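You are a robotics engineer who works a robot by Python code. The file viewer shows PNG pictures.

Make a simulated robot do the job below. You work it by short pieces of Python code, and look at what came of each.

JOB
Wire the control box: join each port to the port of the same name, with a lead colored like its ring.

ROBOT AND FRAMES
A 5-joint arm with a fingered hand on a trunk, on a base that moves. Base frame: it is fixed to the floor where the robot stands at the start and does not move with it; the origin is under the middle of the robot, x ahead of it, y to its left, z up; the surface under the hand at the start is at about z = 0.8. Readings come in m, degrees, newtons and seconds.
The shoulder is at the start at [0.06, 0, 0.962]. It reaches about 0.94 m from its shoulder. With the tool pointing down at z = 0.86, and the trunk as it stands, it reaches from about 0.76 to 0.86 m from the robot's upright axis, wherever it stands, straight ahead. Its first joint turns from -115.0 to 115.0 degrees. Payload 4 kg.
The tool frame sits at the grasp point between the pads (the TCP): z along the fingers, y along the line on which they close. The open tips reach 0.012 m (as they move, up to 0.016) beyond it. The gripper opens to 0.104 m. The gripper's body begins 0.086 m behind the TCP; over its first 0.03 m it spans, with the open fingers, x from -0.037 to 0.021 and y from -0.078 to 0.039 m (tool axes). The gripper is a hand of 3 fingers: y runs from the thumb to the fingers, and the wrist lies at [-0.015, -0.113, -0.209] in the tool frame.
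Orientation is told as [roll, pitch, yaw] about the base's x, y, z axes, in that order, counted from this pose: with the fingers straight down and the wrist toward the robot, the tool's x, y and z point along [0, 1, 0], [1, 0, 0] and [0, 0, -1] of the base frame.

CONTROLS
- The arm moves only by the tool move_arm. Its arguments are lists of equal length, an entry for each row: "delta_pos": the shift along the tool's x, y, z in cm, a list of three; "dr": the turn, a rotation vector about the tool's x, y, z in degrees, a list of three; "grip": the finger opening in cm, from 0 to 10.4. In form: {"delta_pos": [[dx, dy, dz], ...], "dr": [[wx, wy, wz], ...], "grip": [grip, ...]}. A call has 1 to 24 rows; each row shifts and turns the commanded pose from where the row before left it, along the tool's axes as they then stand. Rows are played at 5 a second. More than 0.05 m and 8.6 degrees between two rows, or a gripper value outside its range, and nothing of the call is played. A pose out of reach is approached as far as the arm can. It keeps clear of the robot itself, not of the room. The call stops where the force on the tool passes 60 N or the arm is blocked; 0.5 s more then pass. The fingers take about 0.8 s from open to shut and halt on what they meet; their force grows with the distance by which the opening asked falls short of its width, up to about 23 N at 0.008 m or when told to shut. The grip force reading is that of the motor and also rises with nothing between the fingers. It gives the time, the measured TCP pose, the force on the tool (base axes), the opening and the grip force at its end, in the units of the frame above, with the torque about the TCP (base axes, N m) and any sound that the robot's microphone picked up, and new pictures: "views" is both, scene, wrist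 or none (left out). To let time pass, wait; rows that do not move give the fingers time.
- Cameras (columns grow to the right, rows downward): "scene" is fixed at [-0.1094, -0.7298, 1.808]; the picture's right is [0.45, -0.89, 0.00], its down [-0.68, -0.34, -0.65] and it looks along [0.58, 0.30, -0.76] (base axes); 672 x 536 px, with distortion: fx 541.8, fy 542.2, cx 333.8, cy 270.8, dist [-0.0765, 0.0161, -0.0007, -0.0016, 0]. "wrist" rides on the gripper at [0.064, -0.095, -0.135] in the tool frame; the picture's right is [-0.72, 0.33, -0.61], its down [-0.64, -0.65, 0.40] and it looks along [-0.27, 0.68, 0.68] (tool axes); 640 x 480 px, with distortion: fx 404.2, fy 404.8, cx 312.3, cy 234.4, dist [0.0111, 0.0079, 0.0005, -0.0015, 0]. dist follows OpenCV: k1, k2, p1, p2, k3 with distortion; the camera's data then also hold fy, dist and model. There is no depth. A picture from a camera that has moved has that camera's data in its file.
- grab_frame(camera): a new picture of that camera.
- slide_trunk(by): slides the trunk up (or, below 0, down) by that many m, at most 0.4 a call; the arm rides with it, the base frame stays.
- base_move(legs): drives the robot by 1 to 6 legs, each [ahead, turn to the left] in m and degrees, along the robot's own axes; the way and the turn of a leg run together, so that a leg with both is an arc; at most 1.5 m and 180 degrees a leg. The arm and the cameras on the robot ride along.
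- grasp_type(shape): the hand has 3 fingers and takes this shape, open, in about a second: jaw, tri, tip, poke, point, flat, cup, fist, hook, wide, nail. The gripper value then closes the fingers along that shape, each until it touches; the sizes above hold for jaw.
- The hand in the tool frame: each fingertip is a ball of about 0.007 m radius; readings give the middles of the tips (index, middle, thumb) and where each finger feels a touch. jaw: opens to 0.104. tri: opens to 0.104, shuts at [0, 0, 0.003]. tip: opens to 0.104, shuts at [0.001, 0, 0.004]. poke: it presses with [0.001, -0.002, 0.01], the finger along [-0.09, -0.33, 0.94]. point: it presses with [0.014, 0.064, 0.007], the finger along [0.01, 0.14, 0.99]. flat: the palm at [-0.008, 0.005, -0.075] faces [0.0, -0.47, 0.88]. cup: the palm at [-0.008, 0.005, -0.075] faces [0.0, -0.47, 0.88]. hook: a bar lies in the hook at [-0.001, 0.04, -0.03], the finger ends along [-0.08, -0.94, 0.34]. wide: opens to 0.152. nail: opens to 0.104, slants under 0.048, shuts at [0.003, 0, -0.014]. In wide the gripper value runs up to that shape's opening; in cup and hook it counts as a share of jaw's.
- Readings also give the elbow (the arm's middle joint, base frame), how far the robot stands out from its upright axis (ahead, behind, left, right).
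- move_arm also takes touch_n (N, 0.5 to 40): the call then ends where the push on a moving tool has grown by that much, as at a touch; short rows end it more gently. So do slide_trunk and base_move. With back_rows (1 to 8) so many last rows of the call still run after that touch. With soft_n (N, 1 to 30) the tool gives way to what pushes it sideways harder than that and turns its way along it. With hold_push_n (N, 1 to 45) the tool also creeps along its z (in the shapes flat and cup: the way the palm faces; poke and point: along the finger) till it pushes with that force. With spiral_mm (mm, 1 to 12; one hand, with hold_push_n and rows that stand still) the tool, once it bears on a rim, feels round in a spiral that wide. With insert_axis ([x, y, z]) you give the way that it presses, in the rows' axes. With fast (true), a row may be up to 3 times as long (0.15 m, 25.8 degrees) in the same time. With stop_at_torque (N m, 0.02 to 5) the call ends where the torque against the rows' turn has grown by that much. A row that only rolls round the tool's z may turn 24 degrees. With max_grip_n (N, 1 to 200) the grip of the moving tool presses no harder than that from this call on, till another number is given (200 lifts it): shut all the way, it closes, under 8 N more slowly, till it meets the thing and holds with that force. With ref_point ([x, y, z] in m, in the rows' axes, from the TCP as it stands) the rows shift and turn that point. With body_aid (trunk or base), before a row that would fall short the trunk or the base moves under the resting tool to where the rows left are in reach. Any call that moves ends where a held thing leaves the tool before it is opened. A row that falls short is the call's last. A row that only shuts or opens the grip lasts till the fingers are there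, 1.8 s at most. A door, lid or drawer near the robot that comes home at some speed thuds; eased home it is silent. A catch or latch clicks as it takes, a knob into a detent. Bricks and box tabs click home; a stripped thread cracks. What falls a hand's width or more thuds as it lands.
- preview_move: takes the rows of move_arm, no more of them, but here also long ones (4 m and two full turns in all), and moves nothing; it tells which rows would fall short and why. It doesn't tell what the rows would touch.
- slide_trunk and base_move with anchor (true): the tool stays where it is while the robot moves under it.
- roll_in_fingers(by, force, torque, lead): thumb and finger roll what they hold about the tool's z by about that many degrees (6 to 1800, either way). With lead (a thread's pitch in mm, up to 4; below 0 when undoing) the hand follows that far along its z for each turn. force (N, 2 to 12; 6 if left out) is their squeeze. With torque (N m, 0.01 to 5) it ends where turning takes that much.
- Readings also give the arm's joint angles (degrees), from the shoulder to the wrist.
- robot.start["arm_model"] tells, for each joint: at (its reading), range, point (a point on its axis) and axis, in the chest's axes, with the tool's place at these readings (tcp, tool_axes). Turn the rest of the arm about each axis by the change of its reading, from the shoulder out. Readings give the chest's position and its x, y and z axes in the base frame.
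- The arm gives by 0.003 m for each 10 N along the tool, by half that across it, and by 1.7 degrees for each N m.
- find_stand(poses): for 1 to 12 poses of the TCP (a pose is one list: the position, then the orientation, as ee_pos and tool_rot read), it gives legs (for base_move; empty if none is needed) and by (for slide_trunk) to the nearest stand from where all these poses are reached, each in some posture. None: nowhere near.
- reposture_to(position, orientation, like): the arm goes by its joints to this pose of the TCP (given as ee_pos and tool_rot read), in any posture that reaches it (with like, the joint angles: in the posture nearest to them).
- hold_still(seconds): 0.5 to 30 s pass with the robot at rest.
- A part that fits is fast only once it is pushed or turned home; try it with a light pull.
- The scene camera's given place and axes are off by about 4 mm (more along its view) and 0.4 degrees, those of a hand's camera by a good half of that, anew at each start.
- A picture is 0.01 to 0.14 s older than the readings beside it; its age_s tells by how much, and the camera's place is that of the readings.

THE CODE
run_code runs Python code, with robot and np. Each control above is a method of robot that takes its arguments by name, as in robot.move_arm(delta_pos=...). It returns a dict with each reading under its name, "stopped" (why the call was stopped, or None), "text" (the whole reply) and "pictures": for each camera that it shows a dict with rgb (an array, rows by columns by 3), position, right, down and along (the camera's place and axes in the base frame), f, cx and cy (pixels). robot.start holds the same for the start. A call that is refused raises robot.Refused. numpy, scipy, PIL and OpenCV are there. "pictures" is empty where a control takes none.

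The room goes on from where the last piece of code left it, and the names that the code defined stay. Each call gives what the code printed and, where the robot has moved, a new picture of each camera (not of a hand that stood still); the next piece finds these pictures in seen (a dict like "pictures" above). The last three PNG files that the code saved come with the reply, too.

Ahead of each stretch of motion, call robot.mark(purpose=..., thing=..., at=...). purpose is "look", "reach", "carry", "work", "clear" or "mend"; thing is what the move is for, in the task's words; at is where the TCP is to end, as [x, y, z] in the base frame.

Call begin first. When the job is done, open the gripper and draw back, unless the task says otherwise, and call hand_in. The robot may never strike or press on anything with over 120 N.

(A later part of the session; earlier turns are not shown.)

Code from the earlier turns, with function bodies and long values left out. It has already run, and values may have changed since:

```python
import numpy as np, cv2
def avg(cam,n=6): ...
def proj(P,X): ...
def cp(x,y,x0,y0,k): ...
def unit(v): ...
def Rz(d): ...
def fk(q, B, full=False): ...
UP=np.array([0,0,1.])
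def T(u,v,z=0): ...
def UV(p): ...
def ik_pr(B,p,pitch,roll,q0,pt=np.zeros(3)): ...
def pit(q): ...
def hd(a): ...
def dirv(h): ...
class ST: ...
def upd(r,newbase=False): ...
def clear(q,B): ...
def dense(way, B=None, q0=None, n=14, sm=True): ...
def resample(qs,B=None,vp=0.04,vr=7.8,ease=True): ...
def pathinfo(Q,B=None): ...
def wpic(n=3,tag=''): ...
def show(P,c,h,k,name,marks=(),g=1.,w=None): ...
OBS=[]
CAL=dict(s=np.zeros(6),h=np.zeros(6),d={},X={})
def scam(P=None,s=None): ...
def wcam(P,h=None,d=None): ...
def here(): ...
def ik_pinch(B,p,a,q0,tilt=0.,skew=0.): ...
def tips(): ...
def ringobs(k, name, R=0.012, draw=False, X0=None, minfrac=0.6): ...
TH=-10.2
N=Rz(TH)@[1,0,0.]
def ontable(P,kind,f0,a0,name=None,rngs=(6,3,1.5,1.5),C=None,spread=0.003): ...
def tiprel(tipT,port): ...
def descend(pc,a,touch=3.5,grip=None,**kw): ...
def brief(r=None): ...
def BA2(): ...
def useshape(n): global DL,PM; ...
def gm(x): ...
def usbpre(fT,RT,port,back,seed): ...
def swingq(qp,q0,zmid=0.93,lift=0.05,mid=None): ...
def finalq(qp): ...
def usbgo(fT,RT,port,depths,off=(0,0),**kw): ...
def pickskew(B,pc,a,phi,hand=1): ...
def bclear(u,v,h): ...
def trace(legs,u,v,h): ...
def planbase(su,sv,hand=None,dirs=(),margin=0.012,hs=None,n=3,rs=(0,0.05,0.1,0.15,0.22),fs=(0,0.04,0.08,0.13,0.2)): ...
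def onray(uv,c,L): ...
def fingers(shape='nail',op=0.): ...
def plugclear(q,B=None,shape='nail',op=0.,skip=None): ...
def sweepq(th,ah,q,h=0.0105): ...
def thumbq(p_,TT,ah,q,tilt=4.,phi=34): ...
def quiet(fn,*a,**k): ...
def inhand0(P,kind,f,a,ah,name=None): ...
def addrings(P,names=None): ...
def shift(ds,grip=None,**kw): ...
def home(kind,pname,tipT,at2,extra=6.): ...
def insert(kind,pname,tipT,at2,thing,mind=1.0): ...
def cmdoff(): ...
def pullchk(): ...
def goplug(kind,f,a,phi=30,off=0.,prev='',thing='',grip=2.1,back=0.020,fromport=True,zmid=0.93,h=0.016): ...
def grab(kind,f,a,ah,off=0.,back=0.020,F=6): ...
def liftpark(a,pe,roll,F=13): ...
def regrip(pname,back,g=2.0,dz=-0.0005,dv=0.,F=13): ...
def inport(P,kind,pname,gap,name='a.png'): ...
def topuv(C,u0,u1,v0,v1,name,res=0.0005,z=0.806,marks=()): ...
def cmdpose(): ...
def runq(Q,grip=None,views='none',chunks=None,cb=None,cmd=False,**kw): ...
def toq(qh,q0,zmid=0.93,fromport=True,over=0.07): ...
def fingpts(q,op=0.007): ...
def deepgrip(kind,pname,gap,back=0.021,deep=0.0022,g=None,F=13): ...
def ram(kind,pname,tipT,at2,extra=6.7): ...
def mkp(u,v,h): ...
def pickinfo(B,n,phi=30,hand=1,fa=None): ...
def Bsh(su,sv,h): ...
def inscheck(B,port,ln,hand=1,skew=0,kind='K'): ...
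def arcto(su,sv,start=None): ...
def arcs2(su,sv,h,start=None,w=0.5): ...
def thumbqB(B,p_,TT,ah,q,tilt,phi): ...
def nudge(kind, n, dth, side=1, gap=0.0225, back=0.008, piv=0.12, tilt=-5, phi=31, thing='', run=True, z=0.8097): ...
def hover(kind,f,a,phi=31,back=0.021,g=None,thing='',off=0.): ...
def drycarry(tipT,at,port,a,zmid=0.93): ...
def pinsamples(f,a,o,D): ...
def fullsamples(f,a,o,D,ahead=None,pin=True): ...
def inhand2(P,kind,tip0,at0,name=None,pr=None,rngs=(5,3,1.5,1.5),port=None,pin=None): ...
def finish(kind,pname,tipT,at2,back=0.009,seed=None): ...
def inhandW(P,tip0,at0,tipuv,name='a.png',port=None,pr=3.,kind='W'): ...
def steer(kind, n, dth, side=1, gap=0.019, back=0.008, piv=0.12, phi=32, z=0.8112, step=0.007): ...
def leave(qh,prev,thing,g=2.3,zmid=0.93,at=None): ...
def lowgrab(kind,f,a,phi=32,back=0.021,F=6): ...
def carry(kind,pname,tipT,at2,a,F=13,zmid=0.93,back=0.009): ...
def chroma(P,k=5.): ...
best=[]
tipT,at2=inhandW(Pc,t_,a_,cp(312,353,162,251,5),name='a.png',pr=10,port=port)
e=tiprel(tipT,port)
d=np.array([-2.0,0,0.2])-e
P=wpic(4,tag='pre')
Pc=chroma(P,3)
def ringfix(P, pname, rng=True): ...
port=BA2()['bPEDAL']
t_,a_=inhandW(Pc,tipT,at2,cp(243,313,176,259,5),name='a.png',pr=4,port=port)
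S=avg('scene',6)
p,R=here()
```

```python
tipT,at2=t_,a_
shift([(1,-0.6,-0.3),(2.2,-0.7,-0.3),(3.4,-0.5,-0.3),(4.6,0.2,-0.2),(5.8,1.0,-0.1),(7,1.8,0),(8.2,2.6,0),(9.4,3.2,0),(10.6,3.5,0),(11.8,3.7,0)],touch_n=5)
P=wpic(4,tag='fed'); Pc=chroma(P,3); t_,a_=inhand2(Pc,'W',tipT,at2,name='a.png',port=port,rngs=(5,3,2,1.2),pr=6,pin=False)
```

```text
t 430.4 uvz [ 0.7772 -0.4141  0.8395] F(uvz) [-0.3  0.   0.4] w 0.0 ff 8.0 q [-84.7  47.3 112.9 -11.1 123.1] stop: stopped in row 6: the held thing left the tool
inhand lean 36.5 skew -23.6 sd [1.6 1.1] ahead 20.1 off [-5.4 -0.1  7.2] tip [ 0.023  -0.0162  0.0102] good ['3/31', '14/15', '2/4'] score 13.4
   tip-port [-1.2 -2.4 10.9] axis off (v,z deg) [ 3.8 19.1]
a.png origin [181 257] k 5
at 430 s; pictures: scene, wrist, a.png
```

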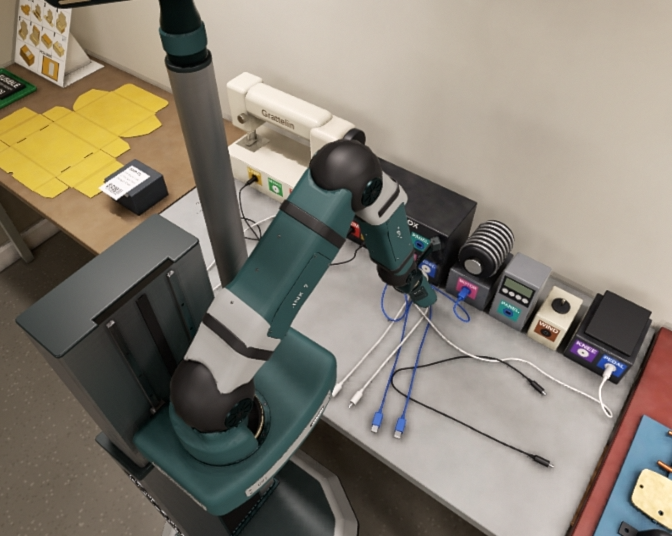

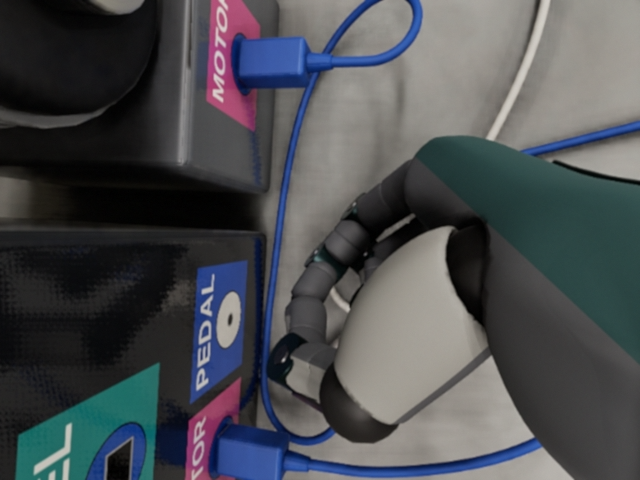

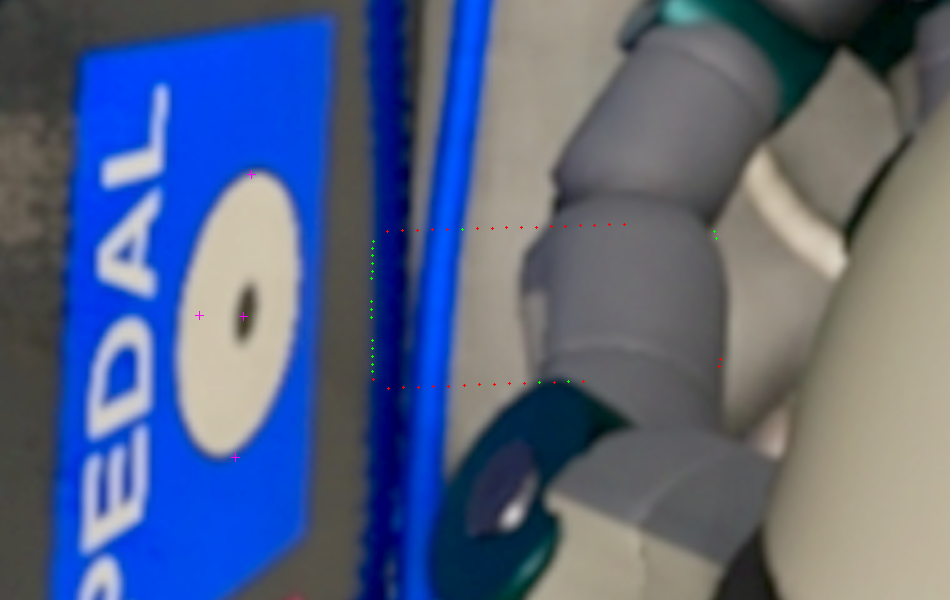

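```python
S=avg('scene',6); show(S,(420,310),45,10,'a.png',w=55,g=.8); print(ST.r['text'])
```

```text
a.png origin 365 265 k 10
time: 430.4
ee_pos: [0.6916, -0.5452, 0.8395]
tool_rot: [39.9, 47.8, -110.3]
force: [-0.3, 0.1, 0.4]
moment: [-0.01, 0.01, -0.03]
gripper_width: 0.0
finger_force: 8.0
shape: nail
fingertips: [[0.0041, 0.0033, -0.0153], [-0.0089, -0.0028, -0.0588], [0.0029, -0.0084, -0.0157]]
joint angles: [-84.7, 47.3, 0.0, 112.9, 0.0, -11.1, 123.1]
elbow: [0.391, -0.4878, 1.3452]
joints allow a turn about the tool's z of: [0.0, 0.0]
trunk travel left (down, up): [-0.655, 0.335]
robot x, y, heading: [0.1323, -0.3608, -99.4]
stands out: [0.286, 0.286, 0.582, 0.326]
chest position: [0.1355, -0.3606, 1.1418]
chest axes: [[-0.1619, -0.9868, 0.0], [0.9868, -0.1619, -0.0002], [0.0002, 0.0, 1.0]]
stopped in row 6: the held thing left the tool; the commanded pose is now the measured one
at 430 s; pictures: a.png
```

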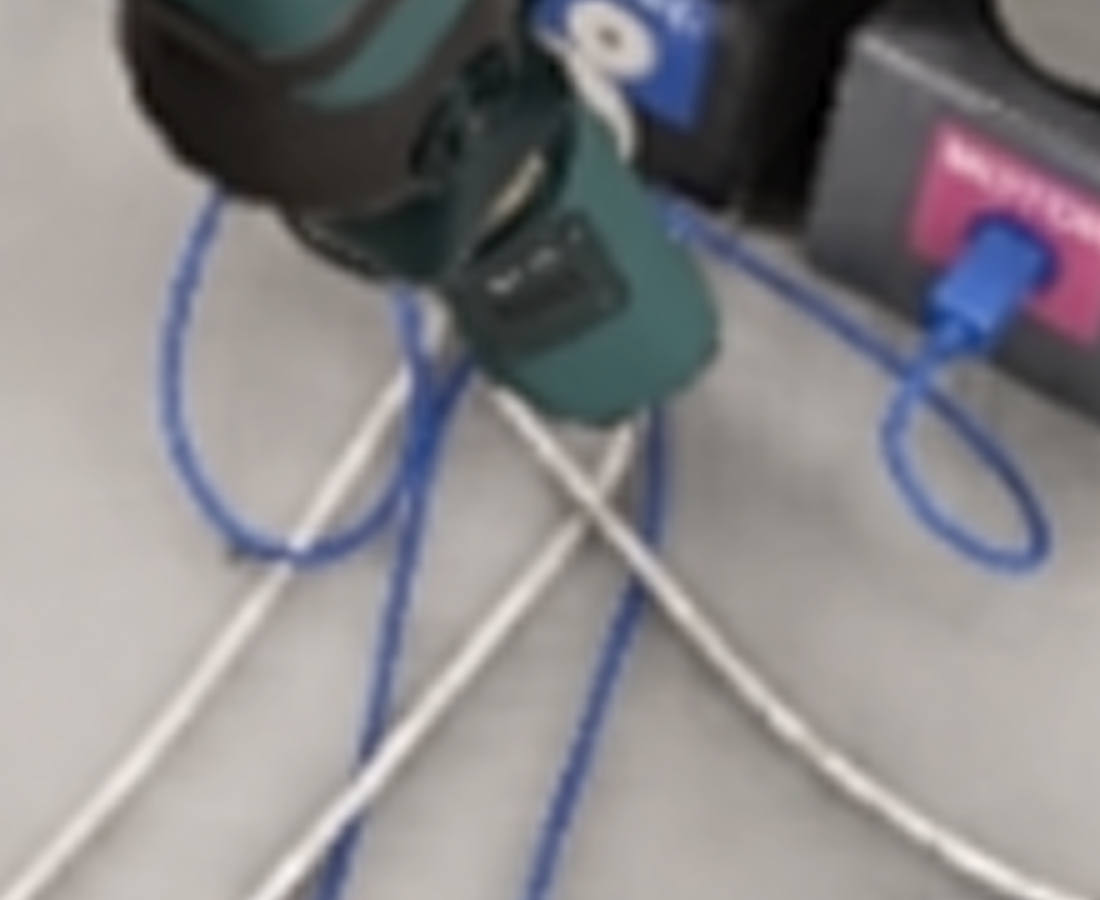

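```python
a=dirv(54+TH); pc=T(0.715,-0.425,0.8087+0.075); q_,e,sk=pickskew(ST.B,pc,a,30); print(q_.round(),e,sk)
Q=resample(dense([(ST.p-N*0.025+UP*0.03,pit(ST.q)+2,ST.q[4]-8),(fk(q_,ST.B)[0],pit(q_),q_[4])])); pathinfo(Q); print([plugclear(q)[0] for q in Q])
robot.mark(purpose="mend",thing="white lead's second plug for PEDAL, which slipped onto the table",at=fk(q_,ST.B)[0].tolist())
runq(Q,grip=2.3); brief(); P=wpic(4,tag='look'); S=avg('scene',4)
topuv(wcam(P),0.62,0.82,-0.52,-0.30,'a.png',res=0.00025,z=0.807)
```

```text
[-82.  40. 128. -37.  42.] 1.5931348831428197e-13 -4.419607898438244
rows 12 min clear 0.034 part 6 row 0 qmin [-84.  40. 116. -37.  42.] qmax [-82.  44. 128.  -9. 118.]
[np.float64(0.0377), np.float64(0.0493), np.float64(0.0512), np.float64(0.052), np.float64(0.0524), np.float64(0.0527), np.float64(0.053), np.float64(0.0535), np.float64(0.0542), np.float64(0.0552), np.float64(0.0565), np.float64(0.0572)]
t 433.2 uvz [ 0.7191 -0.4217  0.8686] F(uvz) [-0.1  0.6  0.7] w 0.0227 ff 0.1 q [-81.8  40.3 128.3 -37.3  41.5] stop: None
at 433 s; pictures: scene, wrist, a.png
```

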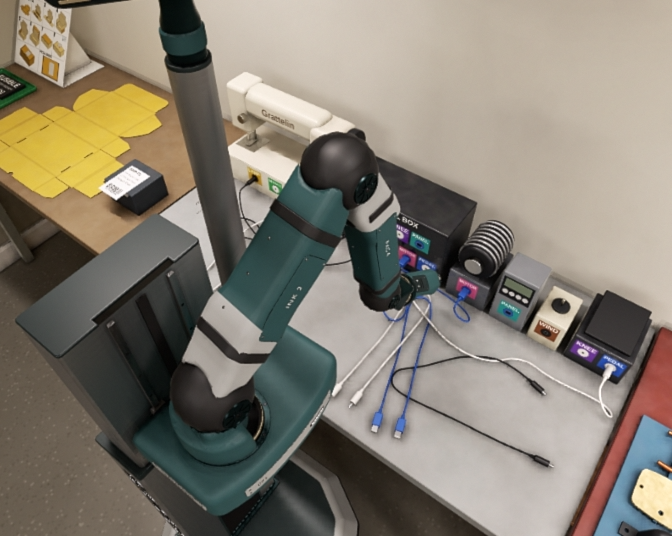

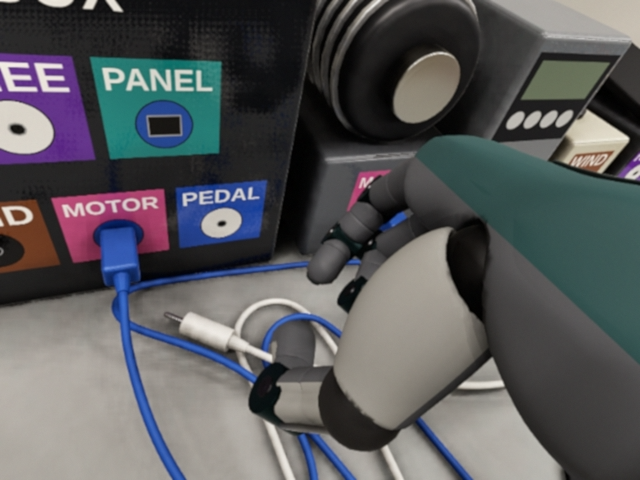

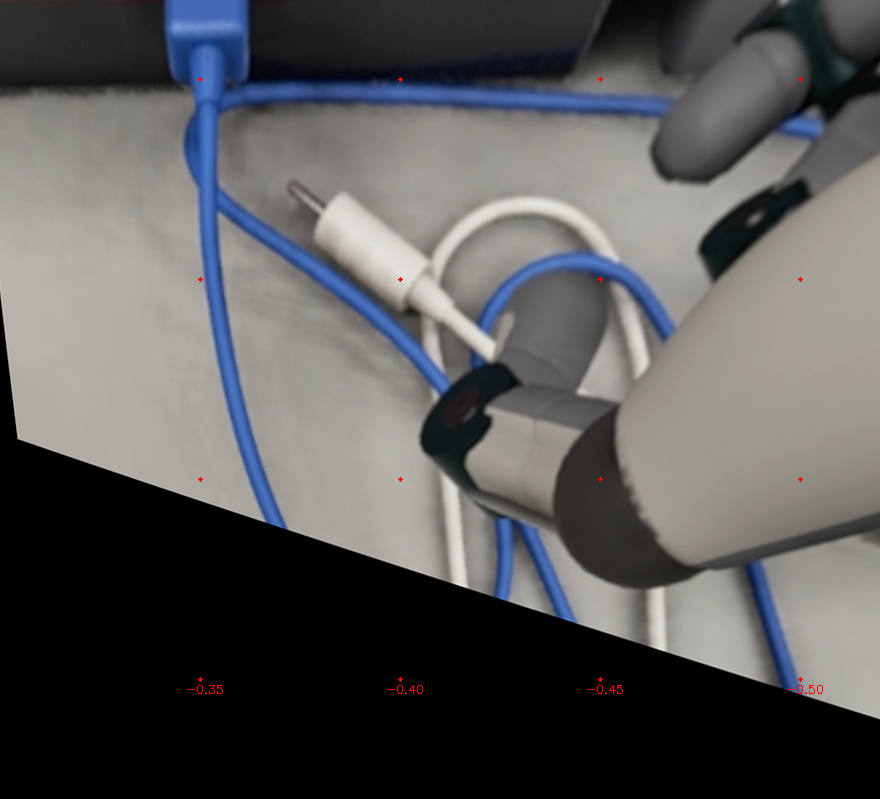

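```python
C=scam(S); topuv(C,0.45,0.82,-0.90,-0.25,'a.png',res=0.0005,z=0.806)
f,a=ontable(P,'W',*mkp(0.767,-0.382,49),name='b.png',rngs=(6,3,1.5,1.5),spread=0.003); print(UV(f),hd(a)-TH)
show(P,(330,370),100,4,'c.png',w=180,g=.8);
```

```text
ontable front [ 0.6857 -0.5119  0.8072] moved [-1.5 -0.1] hd 40.3 pitch -1.0 good ['42/44', '15/15', '0/4'] score 49.8
b.png origin [118 269] k 5
[ 0.7655 -0.3824  0.8072] 50.53308721966158
c.png origin 150 270 k 4
at 433 s; pictures: a.png, b.png, c.png
```

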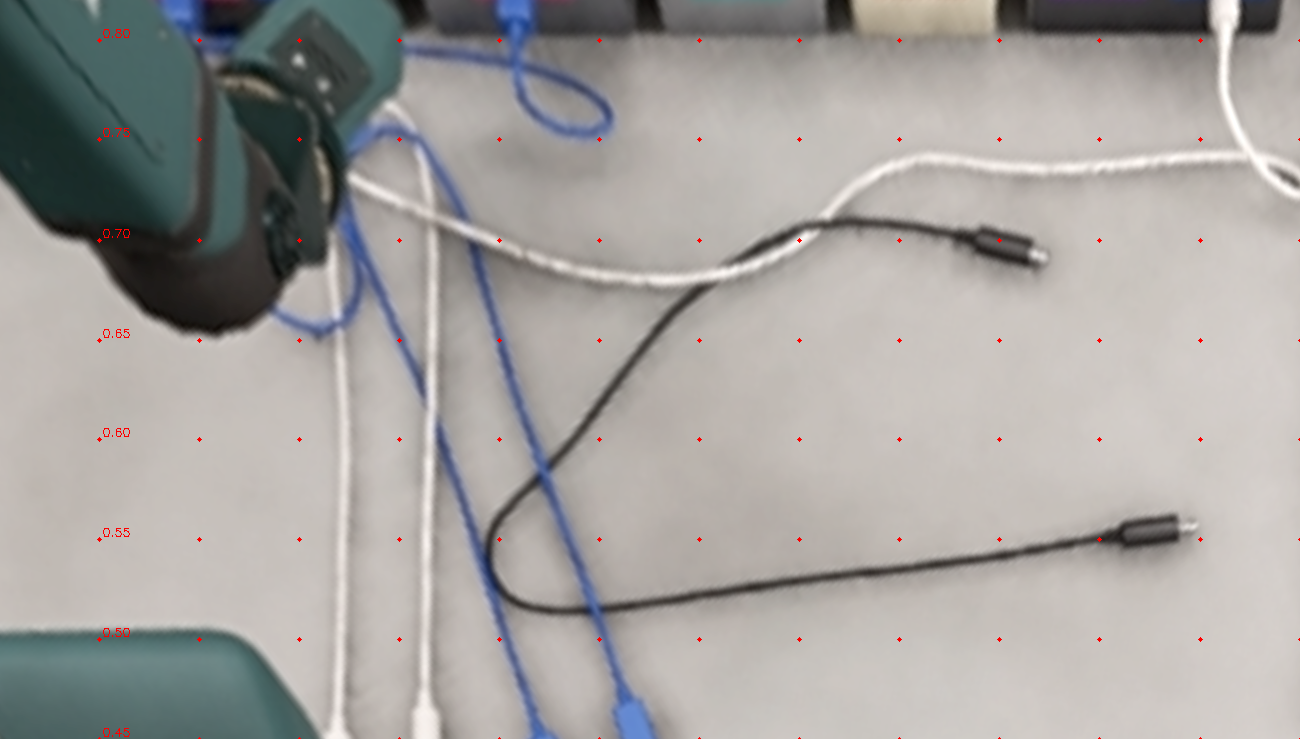

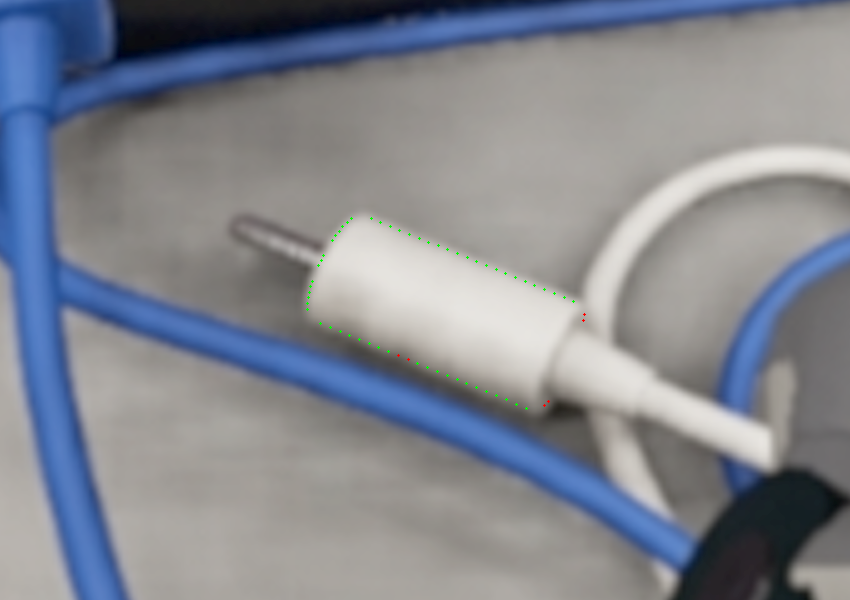

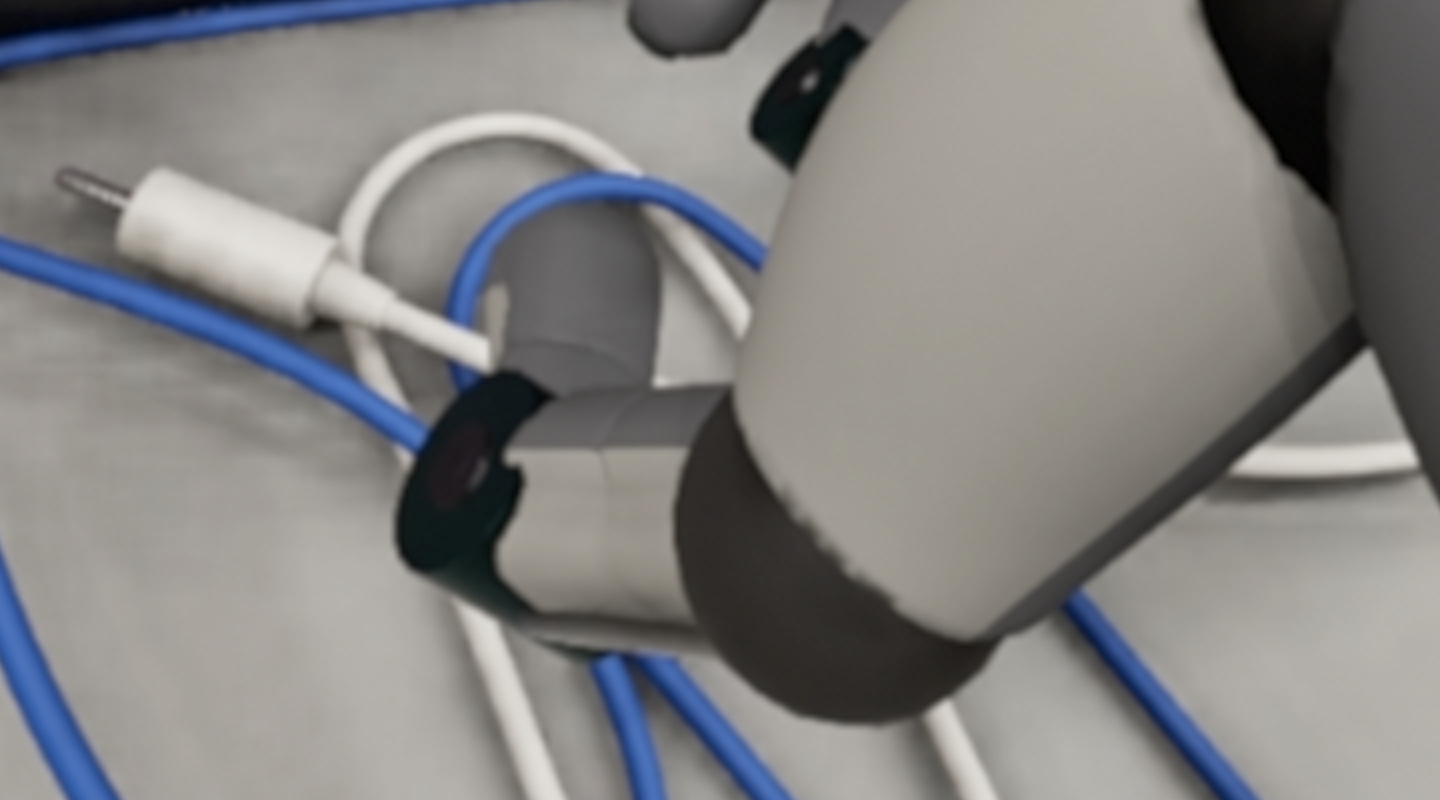

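```python
for uvh in ((0.611,-0.309,66),(0.64,-0.30,66),(0.62,-0.31,78),(0.62,-0.31,90)):
    for phi in (30,24):
        pc=T(uvh[0],uvh[1],0.8087); q_,e,sk=pickskew(ST.B,pc,dirv(uvh[2]+TH),phi); print(uvh,phi,q_.round(),round(e,1),round(sk,1),round(clear(q_,ST.B)[0],3))
useshape('tip')
pcc=T(0.721,-0.445,0.8087); ac=dirv(64+TH)
for phi in (10,15,20,25):
    q_,e,sk=pickskew(ST.B,pcc,ac,phi); print('cord',phi,q_.round(),round(e,1),round(sk,1),round(clear(q_,ST.B)[0],3),plugclear(q_,shape='tip'))
useshape('nail')
for L in ST.log:
    if L.get('shape')=='tip' and L['gripper_width']<0.035: print(L['time'],L['gripper_width'],L['fingertips'],[l for l in L['text'].split('\n') if l.startswith('touch')])
```

```text
(0.611, -0.309, 66) 30 [-96.  53. 139. -61.  42.] 0.0 -2.2 0.017
(0.611, -0.309, 66) 24 [-96.  50. 138. -55.  34.] 0.0 2.7 0.019
(0.64, -0.3, 66) 30 [-97.  53. 134. -56.  42.] 0.0 -1.5 0.017
(0.64, -0.3, 66) 24 [-97.  50. 134. -50.  34.] 0.0 3.4 0.019
(0.62, -0.31, 78) 30 [-96.  53. 138. -59.  42.] 0.0 -14.5 0.017
(0.62, -0.31, 78) 24 [-96.  50. 137. -53.  34.] 0.0 -9.6 0.019
(0.62, -0.31, 90) 30 [-96.  53. 138. -59.  42.] 0.0 -26.5 0.017
(0.62, -0.31, 90) 24 [-96.  50. 137. -53.  34.] 0.0 -21.6 0.019
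cord 10 [-80.  47. 118. -25.  16.] 0.0 5.6 0.032 (np.float64(0.0352), 'm2', 'dMOTOR')
cord 15 [-80.  47. 120. -28.  23.] 0.0 -0.6 0.037 (np.float64(0.0324), 'm2', 'dMOTOR')
cord 20 [-80.  48. 121. -31.  30.] 0.0 -6.3 0.038 (np.float64(0.0319), 'm2', 'dMOTOR')
cord 25 [-79.  49. 122. -36.  37.] 0.0 -11.3 0.035 (np.float64(0.0334), 'm2', 'dMOTOR')
8.2 0.0273 [[0.0003, 0.0208, 0.0038], [-0.0092, -0.0032, -0.0474], [0.0002, -0.0233, 0.0032]] []
11.1 0.0273 [[0.0003, 0.0208, 0.0038], [-0.0092, -0.0032, -0.0474], [0.0002, -0.0233, 0.0032]] []
15.0 0.0316 [[0.0006, 0.022, 0.0039], [-0.0092, -0.0032, -0.0474], [0.0002, -0.0226, 0.0024]] ['touch: [[-0.004, 0.0234, 0.0111], -, -]']
16.5 0.0149 [[0.0012, 0.0094, 0.0027], [-0.0083, -0.0042, -0.0572], [0.0005, -0.012, 0.0017]] ['touch: [[0.0006, 0.0049, 0.0044], -, [-0.0002, -0.0068, 0.0034]]']
18.3 0.0 [[0.0013, 0.0055, 0.0045], [-0.0092, -0.0031, -0.0476], [0.0009, -0.0072, 0.0041]] []
119.8 0.0268 [[0.0003, 0.021, 0.0048], [-0.0085, -0.004, -0.0466], [0.0007, -0.0224, 0.0031]] []
122.5 0.0297 [[0.0003, 0.021, 0.0048], [-0.0085, -0.004, -0.0466], [-0.0002, -0.0217, 0.0028]] ['touch: [[-0.0047, 0.022, 0.011], -, [-0.0046, -0.0237, 0.0111]]']
123.4 0.0101 [[-0.0002, 0.0113, 0.0052], [-0.0085, -0.004, -0.0466], [-0.0001, -0.0169, 0.0029]] ['touch: [[-0.0025, 0.0092, 0.008], -, [-0.0017, -0.0146, 0.0067]]']
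125.1 0.0121 [[0.0009, 0.0094, 0.0041], [-0.0097, -0.0028, -0.0579], [-0.0001, -0.0169, 0.0029]] ['touch: [[0.0013, 0.005, 0.0039], -, [0.0008, -0.0113, 0.0033]]']
130.2 0.0123 [[0.0004, 0.0117, 0.0039], [-0.0093, -0.0021, -0.0589], [0.0013, -0.0154, 0.0027]] ['touch: [[0.0003, 0.0063, 0.004], -, [0.0015, -0.0103, 0.0029]]']
132.4 0.0126 [[0.0009, 0.0105, 0.0038], [-0.0093, -0.0021, -0.0589], [0.0013, -0.0154, 0.0027]] ['touch: [[0.0015, 0.0061, 0.0032], -, [0.0012, -0.0106, 0.0034]]']
133.3 0.0133 [[0.0007, 0.0106, 0.0038], [-0.0093, -0.0021, -0.0589], [0.0013, -0.0154, 0.0027]] ['touch: [[0.0012, 0.0053, 0.0039], -, [0.001, -0.0104, 0.0029]]']
135.3 0.0121 [[0.0009, 0.0101, 0.0045], [-0.0093, -0.0021, -0.0589], [0.0013, -0.0149, 0.0019]] ['touch: [[0.0012, 0.0065, 0.0034], -, [0.0009, -0.0105, 0.003]]']
137.3 0.0102 [[0.0009, 0.0101, 0.0045], [-0.0093, -0.0021, -0.0589], [-0.0012, -0.0155, 0.0022]] ['touch: [[0.0006, 0.0054, 0.0038], -, [-0.0007, -0.0097, 0.0017]]']
138.5 0.01 [[0.0009, 0.0101, 0.0045], [-0.0093, -0.0021, -0.0589], [0.0, -0.0149, 0.0021]] ['touch: [[0.0019, 0.0054, 0.0038], -, [0.0016, -0.0101, 0.0031]]']
139.1 0.0097 [[0.0009, 0.0101, 0.0045], [-0.0093, -0.0021, -0.0589], [0.0015, -0.0147, 0.0023]] ['touch: [[0.0009, 0.0061, 0.0034], -, [0.0023, -0.0096, 0.0033]]']
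143.4 0.0272 [[-0.0006, 0.0215, 0.0046], [-0.0085, -0.0039, -0.0485], [-0.0004, -0.021, 0.0032]] []
148.7 0.0272 [[-0.0006, 0.0215, 0.0046], [-0.0085, -0.0039, -0.0485], [-0.0004, -0.021, 0.0032]] []
152.3 0.0285 [[0.0005, 0.0221, 0.0041], [-0.0095, -0.0039, -0.0468], [-0.0001, -0.0216, 0.0034]] []
154.3 0.0296 [[0.0005, 0.0221, 0.0041], [-0.0095, -0.0039, -0.0468], [0.0006, -0.0228, 0.0029]] ['touch: [-, -, [-0.0049, -0.0242, 0.0115]]']
156.5 0.0112 [[0.0003, 0.012, 0.0039], [-0.0089, -0.0034, -0.0576], [0.0, -0.0141, 0.003]] ['touch: [[0.0002, 0.0079, 0.0047], -, [-0.0008, -0.01, 0.0039]]']
158.1 0.0093 [[0.0002, 0.0124, 0.0053], [-0.0079, -0.0026, -0.0589], [0.0, -0.0141, 0.003]] ['touch: [[0.0014, 0.0071, 0.0049], -, [0.0003, -0.0085, 0.0033]]']
162.8 0.0115 [[0.0011, 0.0119, 0.0041], [-0.0079, -0.0026, -0.0589], [0.0, -0.0141, 0.003]] ['touch: [[0.0008, 0.0066, 0.0038], -, [0.0009, -0.0081, 0.003]]']
164.9 0.0117 [[0.0011, 0.0119, 0.0041], [-0.0079, -0.0026, -0.0589], [0.0017, -0.013, 0.003]] ['touch: [[0.0017, 0.007, 0.0041], -, [0.0011, -0.0083, 0.0024]]']
165.8 0.0117 [[0.0011, 0.0119, 0.0041], [-0.0079, -0.0026, -0.0589], [0.0017, -0.013, 0.003]] ['touch: [[0.0015, 0.0063, 0.004], -, [0.0015, -0.0087, 0.0029]]']
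167.8 0.0103 [[0.0003, 0.0119, 0.0039], [-0.0079, -0.0026, -0.0589], [0.0011, -0.0138, 0.0033]] ['touch: [[0.001, 0.0082, 0.0038], -, [0.0013, -0.0078, 0.0023]]']
169.8 0.0104 [[0.0014, 0.013, 0.0044], [-0.0079, -0.0026, -0.0589], [-0.0002, -0.0134, 0.0033]] ['touch: [[0.0009, 0.008, 0.0035], -, [0.0006, -0.0086, 0.0019]]']
170.9 0.0104 [[0.0014, 0.013, 0.0044], [-0.0079, -0.0026, -0.0589], [0.0018, -0.0133, 0.0033]] ['touch: [[0.0008, 0.0079, 0.0039], -, [0.0025, -0.0088, 0.0034]]']
175.9 0.0275 [[-0.0004, 0.0214, 0.0037], [-0.0085, -0.0034, -0.0467], [-0.0001, -0.0225, 0.0024]] []
215.5 0.0275 [[-0.0004, 0.0214, 0.0037], [-0.0085, -0.0034, -0.0467], [-0.0001, -0.0225, 0.0024]] []
at 433 s; pictures: none, as the robot has not moved
```

```python
robot.mark(purpose="mend",thing="white lead for PEDAL, taken by its cord to free the plug",at=pcc.tolist())
upd(robot.grasp_type(shape='tip')); ST.grip=10.4; useshape('tip')
q_,e,sk=pickskew(ST.B,pcc,ac,16); ah=Rz(sk)@ac
qh,_=ik_pinch(ST.B,pcc+UP*0.024,ah,q_); q=ST.q; qm,_=ik_pinch(ST.B,pcc+UP*0.05,ah,q_)
Q=np.array([q+(qm-q)*t for t in (0.15,0.45,0.75,1.)]+[(qm+qh)/2,qh]); pathinfo(Q)
runq(Q,grip=[7,4,1.3,1.3,1.3,1.3]); brief(); P=wpic(4,tag='cord'); print(ST.r['fingertips'],[UV(t) for t in tips()])
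S=avg('scene',4)
topuv(wcam(P),0.66,0.78,-0.51,-0.37,'a.png',res=0.00015,z=0.808,marks=[pcc]); topuv(scam(S),0.66,0.78,-0.51,-0.37,'b.png',res=0.00015,z=0.808,marks=[pcc])
```

```text
rows 6 min clear 0.038 part 6 row 4 qmin [-82.  39. 121. -35.  25.] qmax [-80.  43. 127. -23.  39.]
t 435.9 uvz [ 0.7209 -0.4446  0.836 ] F(uvz) [-0.1 -0.4  0.5] w 0.0195 ff 3.2 q [-79.9  43.5 121.5 -26.1  25.1] stop: None
[[-0.0001, 0.014, 0.0042], [-0.0091, -0.004, -0.0468], [0.0002, -0.0197, 0.0032]] [array([ 0.7339, -0.4502,  0.8322]), array([ 0.7061, -0.4609,  0.8783]), array([ 0.7044, -0.4338,  0.8325])]
at 436 s; pictures: scene, wrist, a.png, b.png
```

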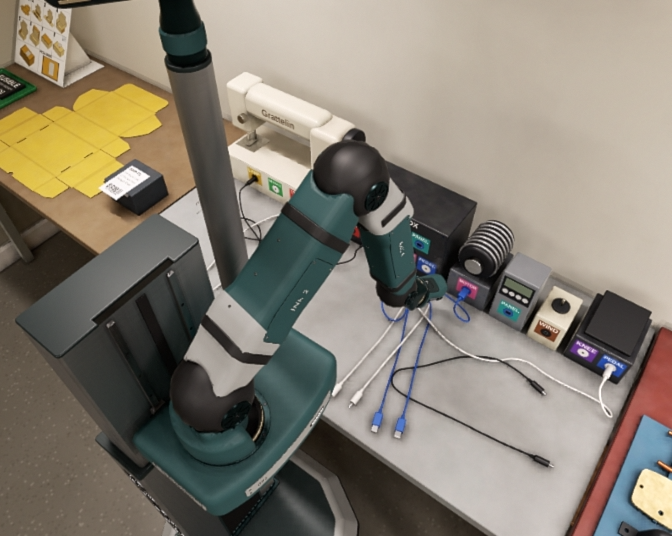

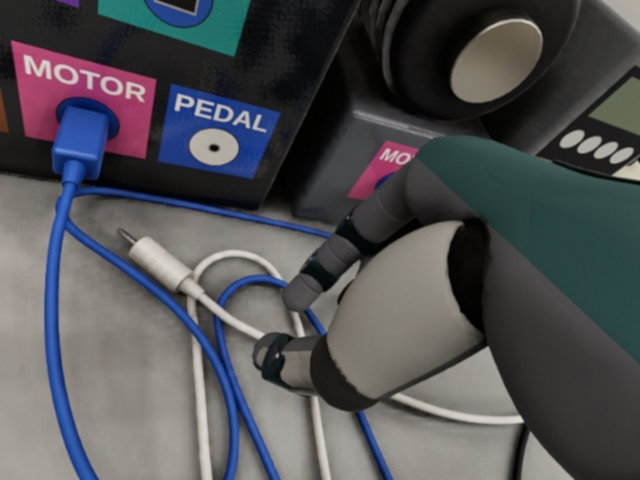

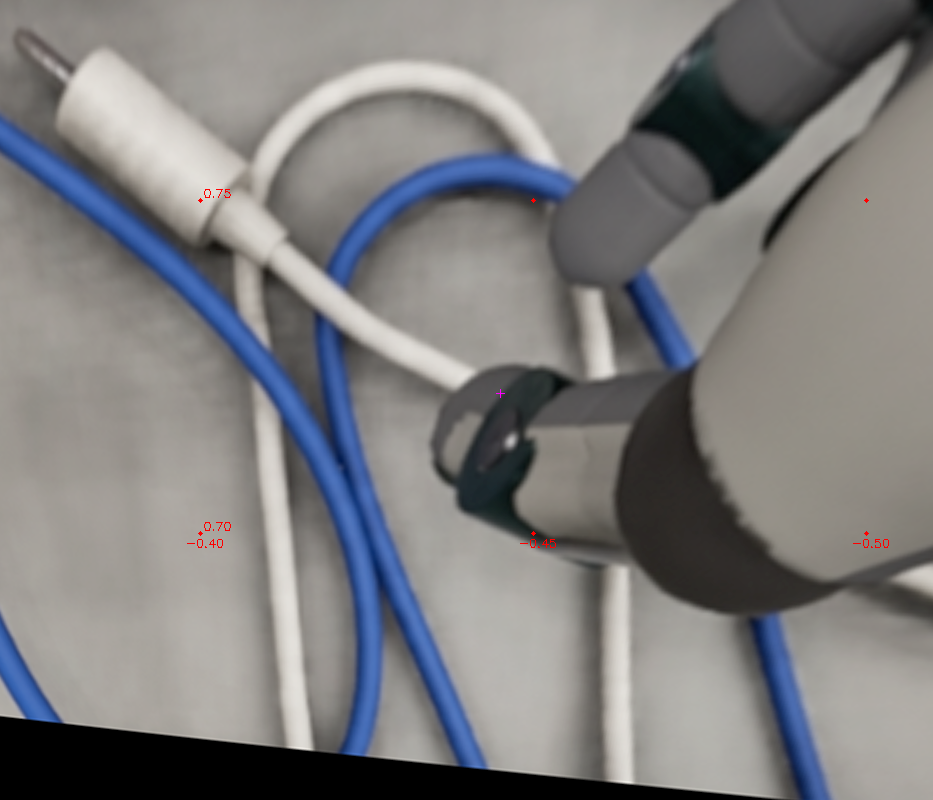

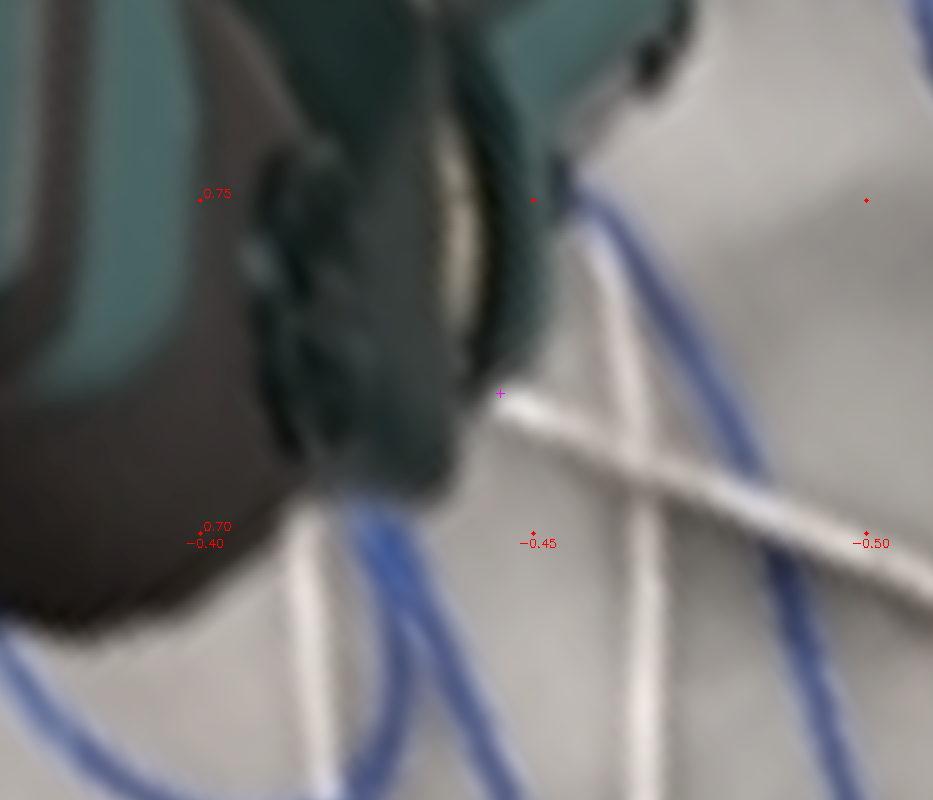

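```python
pcc=T(0.7226,-0.4412,0.8087)
h=descend(pcc,ah,touch=3)
if h<0.003:
    p,R=here(); dn=(R.T@-UP).tolist()
    r=upd(robot.move_arm(delta_pos=[[0,0,0]]*3,dr=[[0,0,0]]*3,grip=[0,0,0],max_grip_n=6,hold_push_n=1.5,insert_axis=dn)); ST.grip=0; brief(); print(ST.r['fingertips'])
P=wpic(3,tag='cordgrip'); show(P,(280,320),70,5,'a.png',w=110,g=.8);
```

```text
t 438.8 uvz [ 0.7224 -0.444   0.8136] F(uvz) [-0.3  0.7  1.2] w 0.011 ff 0.1 q [-80.1  47.4 119.7 -28.3  25.3] stop: stopped in row 11: the force on the tool changed by as much as was asked
   | touch: [-, -, [-0.0065, -0.0169, 0.0113]]
tips-pc mm [[9.9, -10.1, 1.2], [-11.1, 6.2, 1.5]] lean 16.3
t 440.1 uvz [ 0.7225 -0.443   0.8139] F(uvz) [-0.7  0.8  2.1] w 0.0001 ff 5.5 q [-80.1  47.3 119.7 -28.2  25.3] stop: None
   | meanF(uvz) [-0.4  0.5  2.1]
   | touch: [-, -, [-0.0045, -0.0093, 0.0104]]
[[0.0013, 0.0025, 0.0042], [-0.0092, -0.0041, -0.0505], [-0.0005, -0.0069, 0.0038]]
a.png origin 170 250 k 5
at 440 s; pictures: scene, wrist, a.png
```

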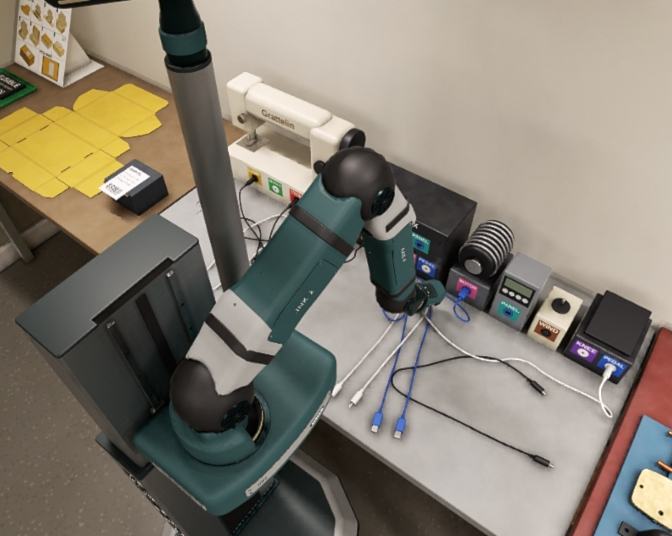

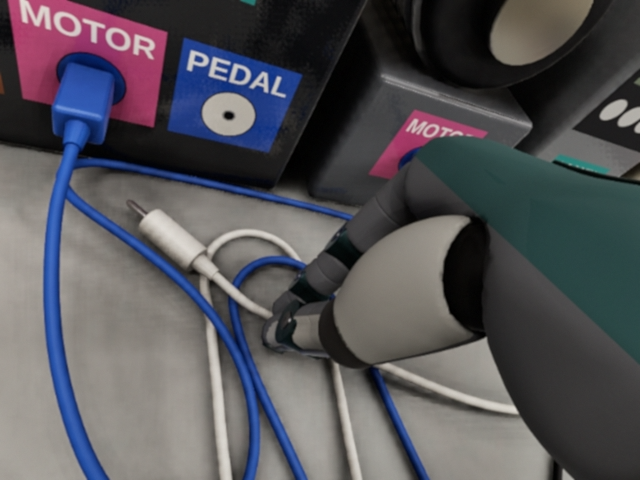

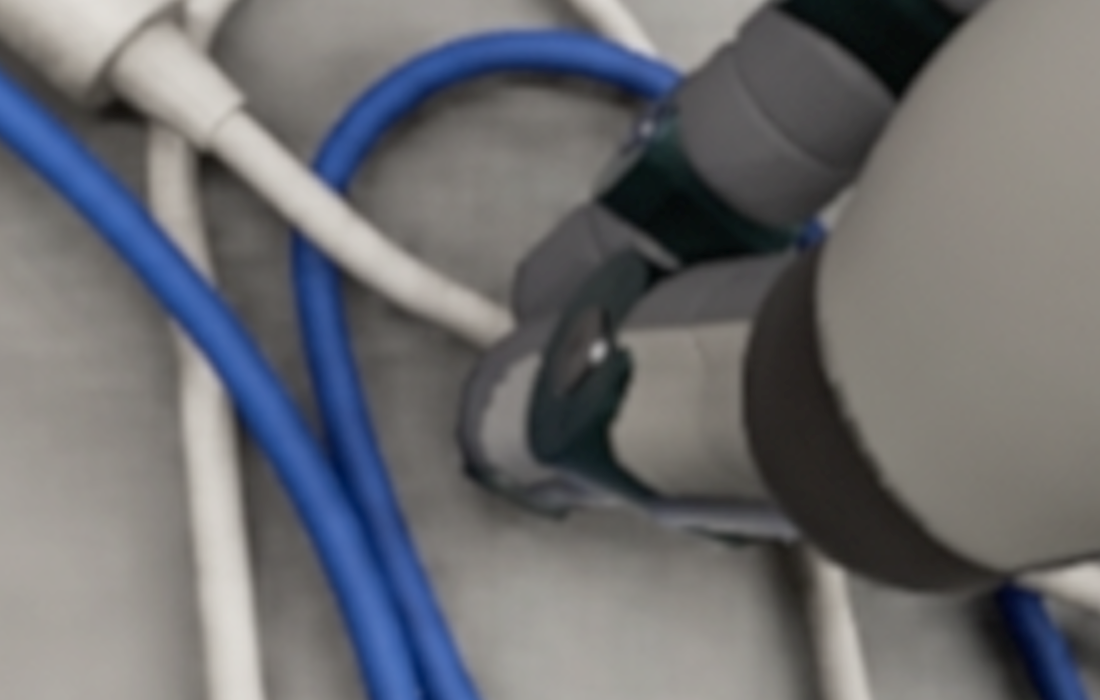

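```python
useshape('nail'); pcn=T(0.690,-0.522,0.8087); acn=dirv(72+TH)
for phi in (0,4,8,12):
    q_,e,sk=pickskew(ST.B,pcn,acn,phi); print('cord',phi,q_.round(),round(e,1),round(sk,1),round(clear(q_,ST.B)[0],3),plugclear(q_),[UV(x).round(3).tolist() for x in fingpts(q_,0.003)][0:12:3])
q_,e,sk=pickskew(ST.B,pcn,acn,4); ah=Rz(sk)@acn
qm,_=ik_pinch(ST.B,pcn+UP*0.065,ah,q_); qh,_=ik_pinch(ST.B,pcn+UP*0.022,ah,q_)
p,R=here(); qu=ik_pr(ST.B,p+UP*0.028,pit(ST.q),ST.q[4],ST.q)[0]; qu0=ik_pr(ST.B,p+UP*0.006,pit(ST.q),ST.q[4],ST.q)[0]
Q=np.array([qu0,(qu0+qu)/2,qu]+[qu+(qm-qu)*t for t in (0.25,0.55,0.85,1.)]); pathinfo(Q); print(UV(fk(qm,ST.B)[0]),[UV(fk(qm,ST.B)[0]+fk(qm,ST.B)[1]@[0,y,0]).round(3) for y in (0.074,-0.068)])
robot.mark(purpose="mend",thing="white lead for PEDAL, taken by its cord to free the plug",at=pcn.tolist())
runq(Q,grip=[0.8,1.5,3,5,7,9,10.4]); upd(robot.grasp_type(shape='nail')); ST.grip=10.4
runq(np.array([qm,qm*.9+qh*.1,qm*.7+qh*.3,qm*.4+qh*.6,qm*.15+qh*.85,qh]),grip=[4,1.4,1.4,1.4,1.4,1.4]); brief()
P=wpic(4,tag='cord'); print(ST.r['fingertips'],[UV(t) for t in tips()]); S=avg('scene',4)
topuv(wcam(P),0.63,0.75,-0.59,-0.45,'a.png',res=0.00015,z=0.804,marks=[pcn]); topuv(scam(S),0.63,0.75,-0.59,-0.45,'b.png',res=0.00015,z=0.804,marks=[pcn])
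```

```text
cord 0 [-72.  49. 120. -27.  -0.] 0.0 -1.4 0.025 (np.float64(0.0281), 'i2', 'dMOTOR') [[0.702, -0.524, 0.807], [0.721, -0.532, 0.81], [0.675, -0.517, 0.809], [0.655, -0.511, 0.811]]
cord 4 [-72.  49. 120. -28.   6.] 0.0 -6.6 0.025 (np.float64(0.0313), 'i2', 'dMOTOR') [[0.702, -0.525, 0.807], [0.72, -0.535, 0.81], [0.675, -0.516, 0.809], [0.656, -0.508, 0.811]]
cord 8 [-71.  49. 121. -30.  12.] 0.0 -11.6 0.024 (np.float64(0.0352), 'i2', 'dMOTOR') [[0.702, -0.526, 0.808], [0.719, -0.538, 0.81], [0.676, -0.514, 0.809], [0.657, -0.505, 0.811]]
cord 12 [-71.  50. 121. -32.  18.] 0.0 -16.4 0.023 (np.float64(0.0394), 'i2', 'dMOTOR') [[0.701, -0.527, 0.808], [0.718, -0.54, 0.81], [0.677, -0.513, 0.809], [0.659, -0.502, 0.811]]
rows 7 min clear 0.036 part 6 row 1 qmin [-80.  38. 120. -28.   6.] qmax [-72.  46. 124. -21.  25.]
[ 0.69   -0.5236  0.8587] [array([ 0.758, -0.552,  0.862]), array([ 0.627, -0.498,  0.856])]
t 445.5 uvz [ 0.6884 -0.524   0.8156] F(uvz) [-0.6  0.4  0.2] w 0.0218 ff 0.0 q [-71.7  45.1 121.4 -25.8   6. ] stop: None
[[0.0031, 0.0151, -0.0143], [-0.0073, -0.0041, -0.0485], [0.0021, -0.0183, -0.015]] [array([ 0.7033, -0.5272,  0.8304]), array([ 0.6797, -0.5313,  0.8631]), array([ 0.672 , -0.5156,  0.8298])]
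at 446 s; pictures: scene, wrist, a.png, b.png
```

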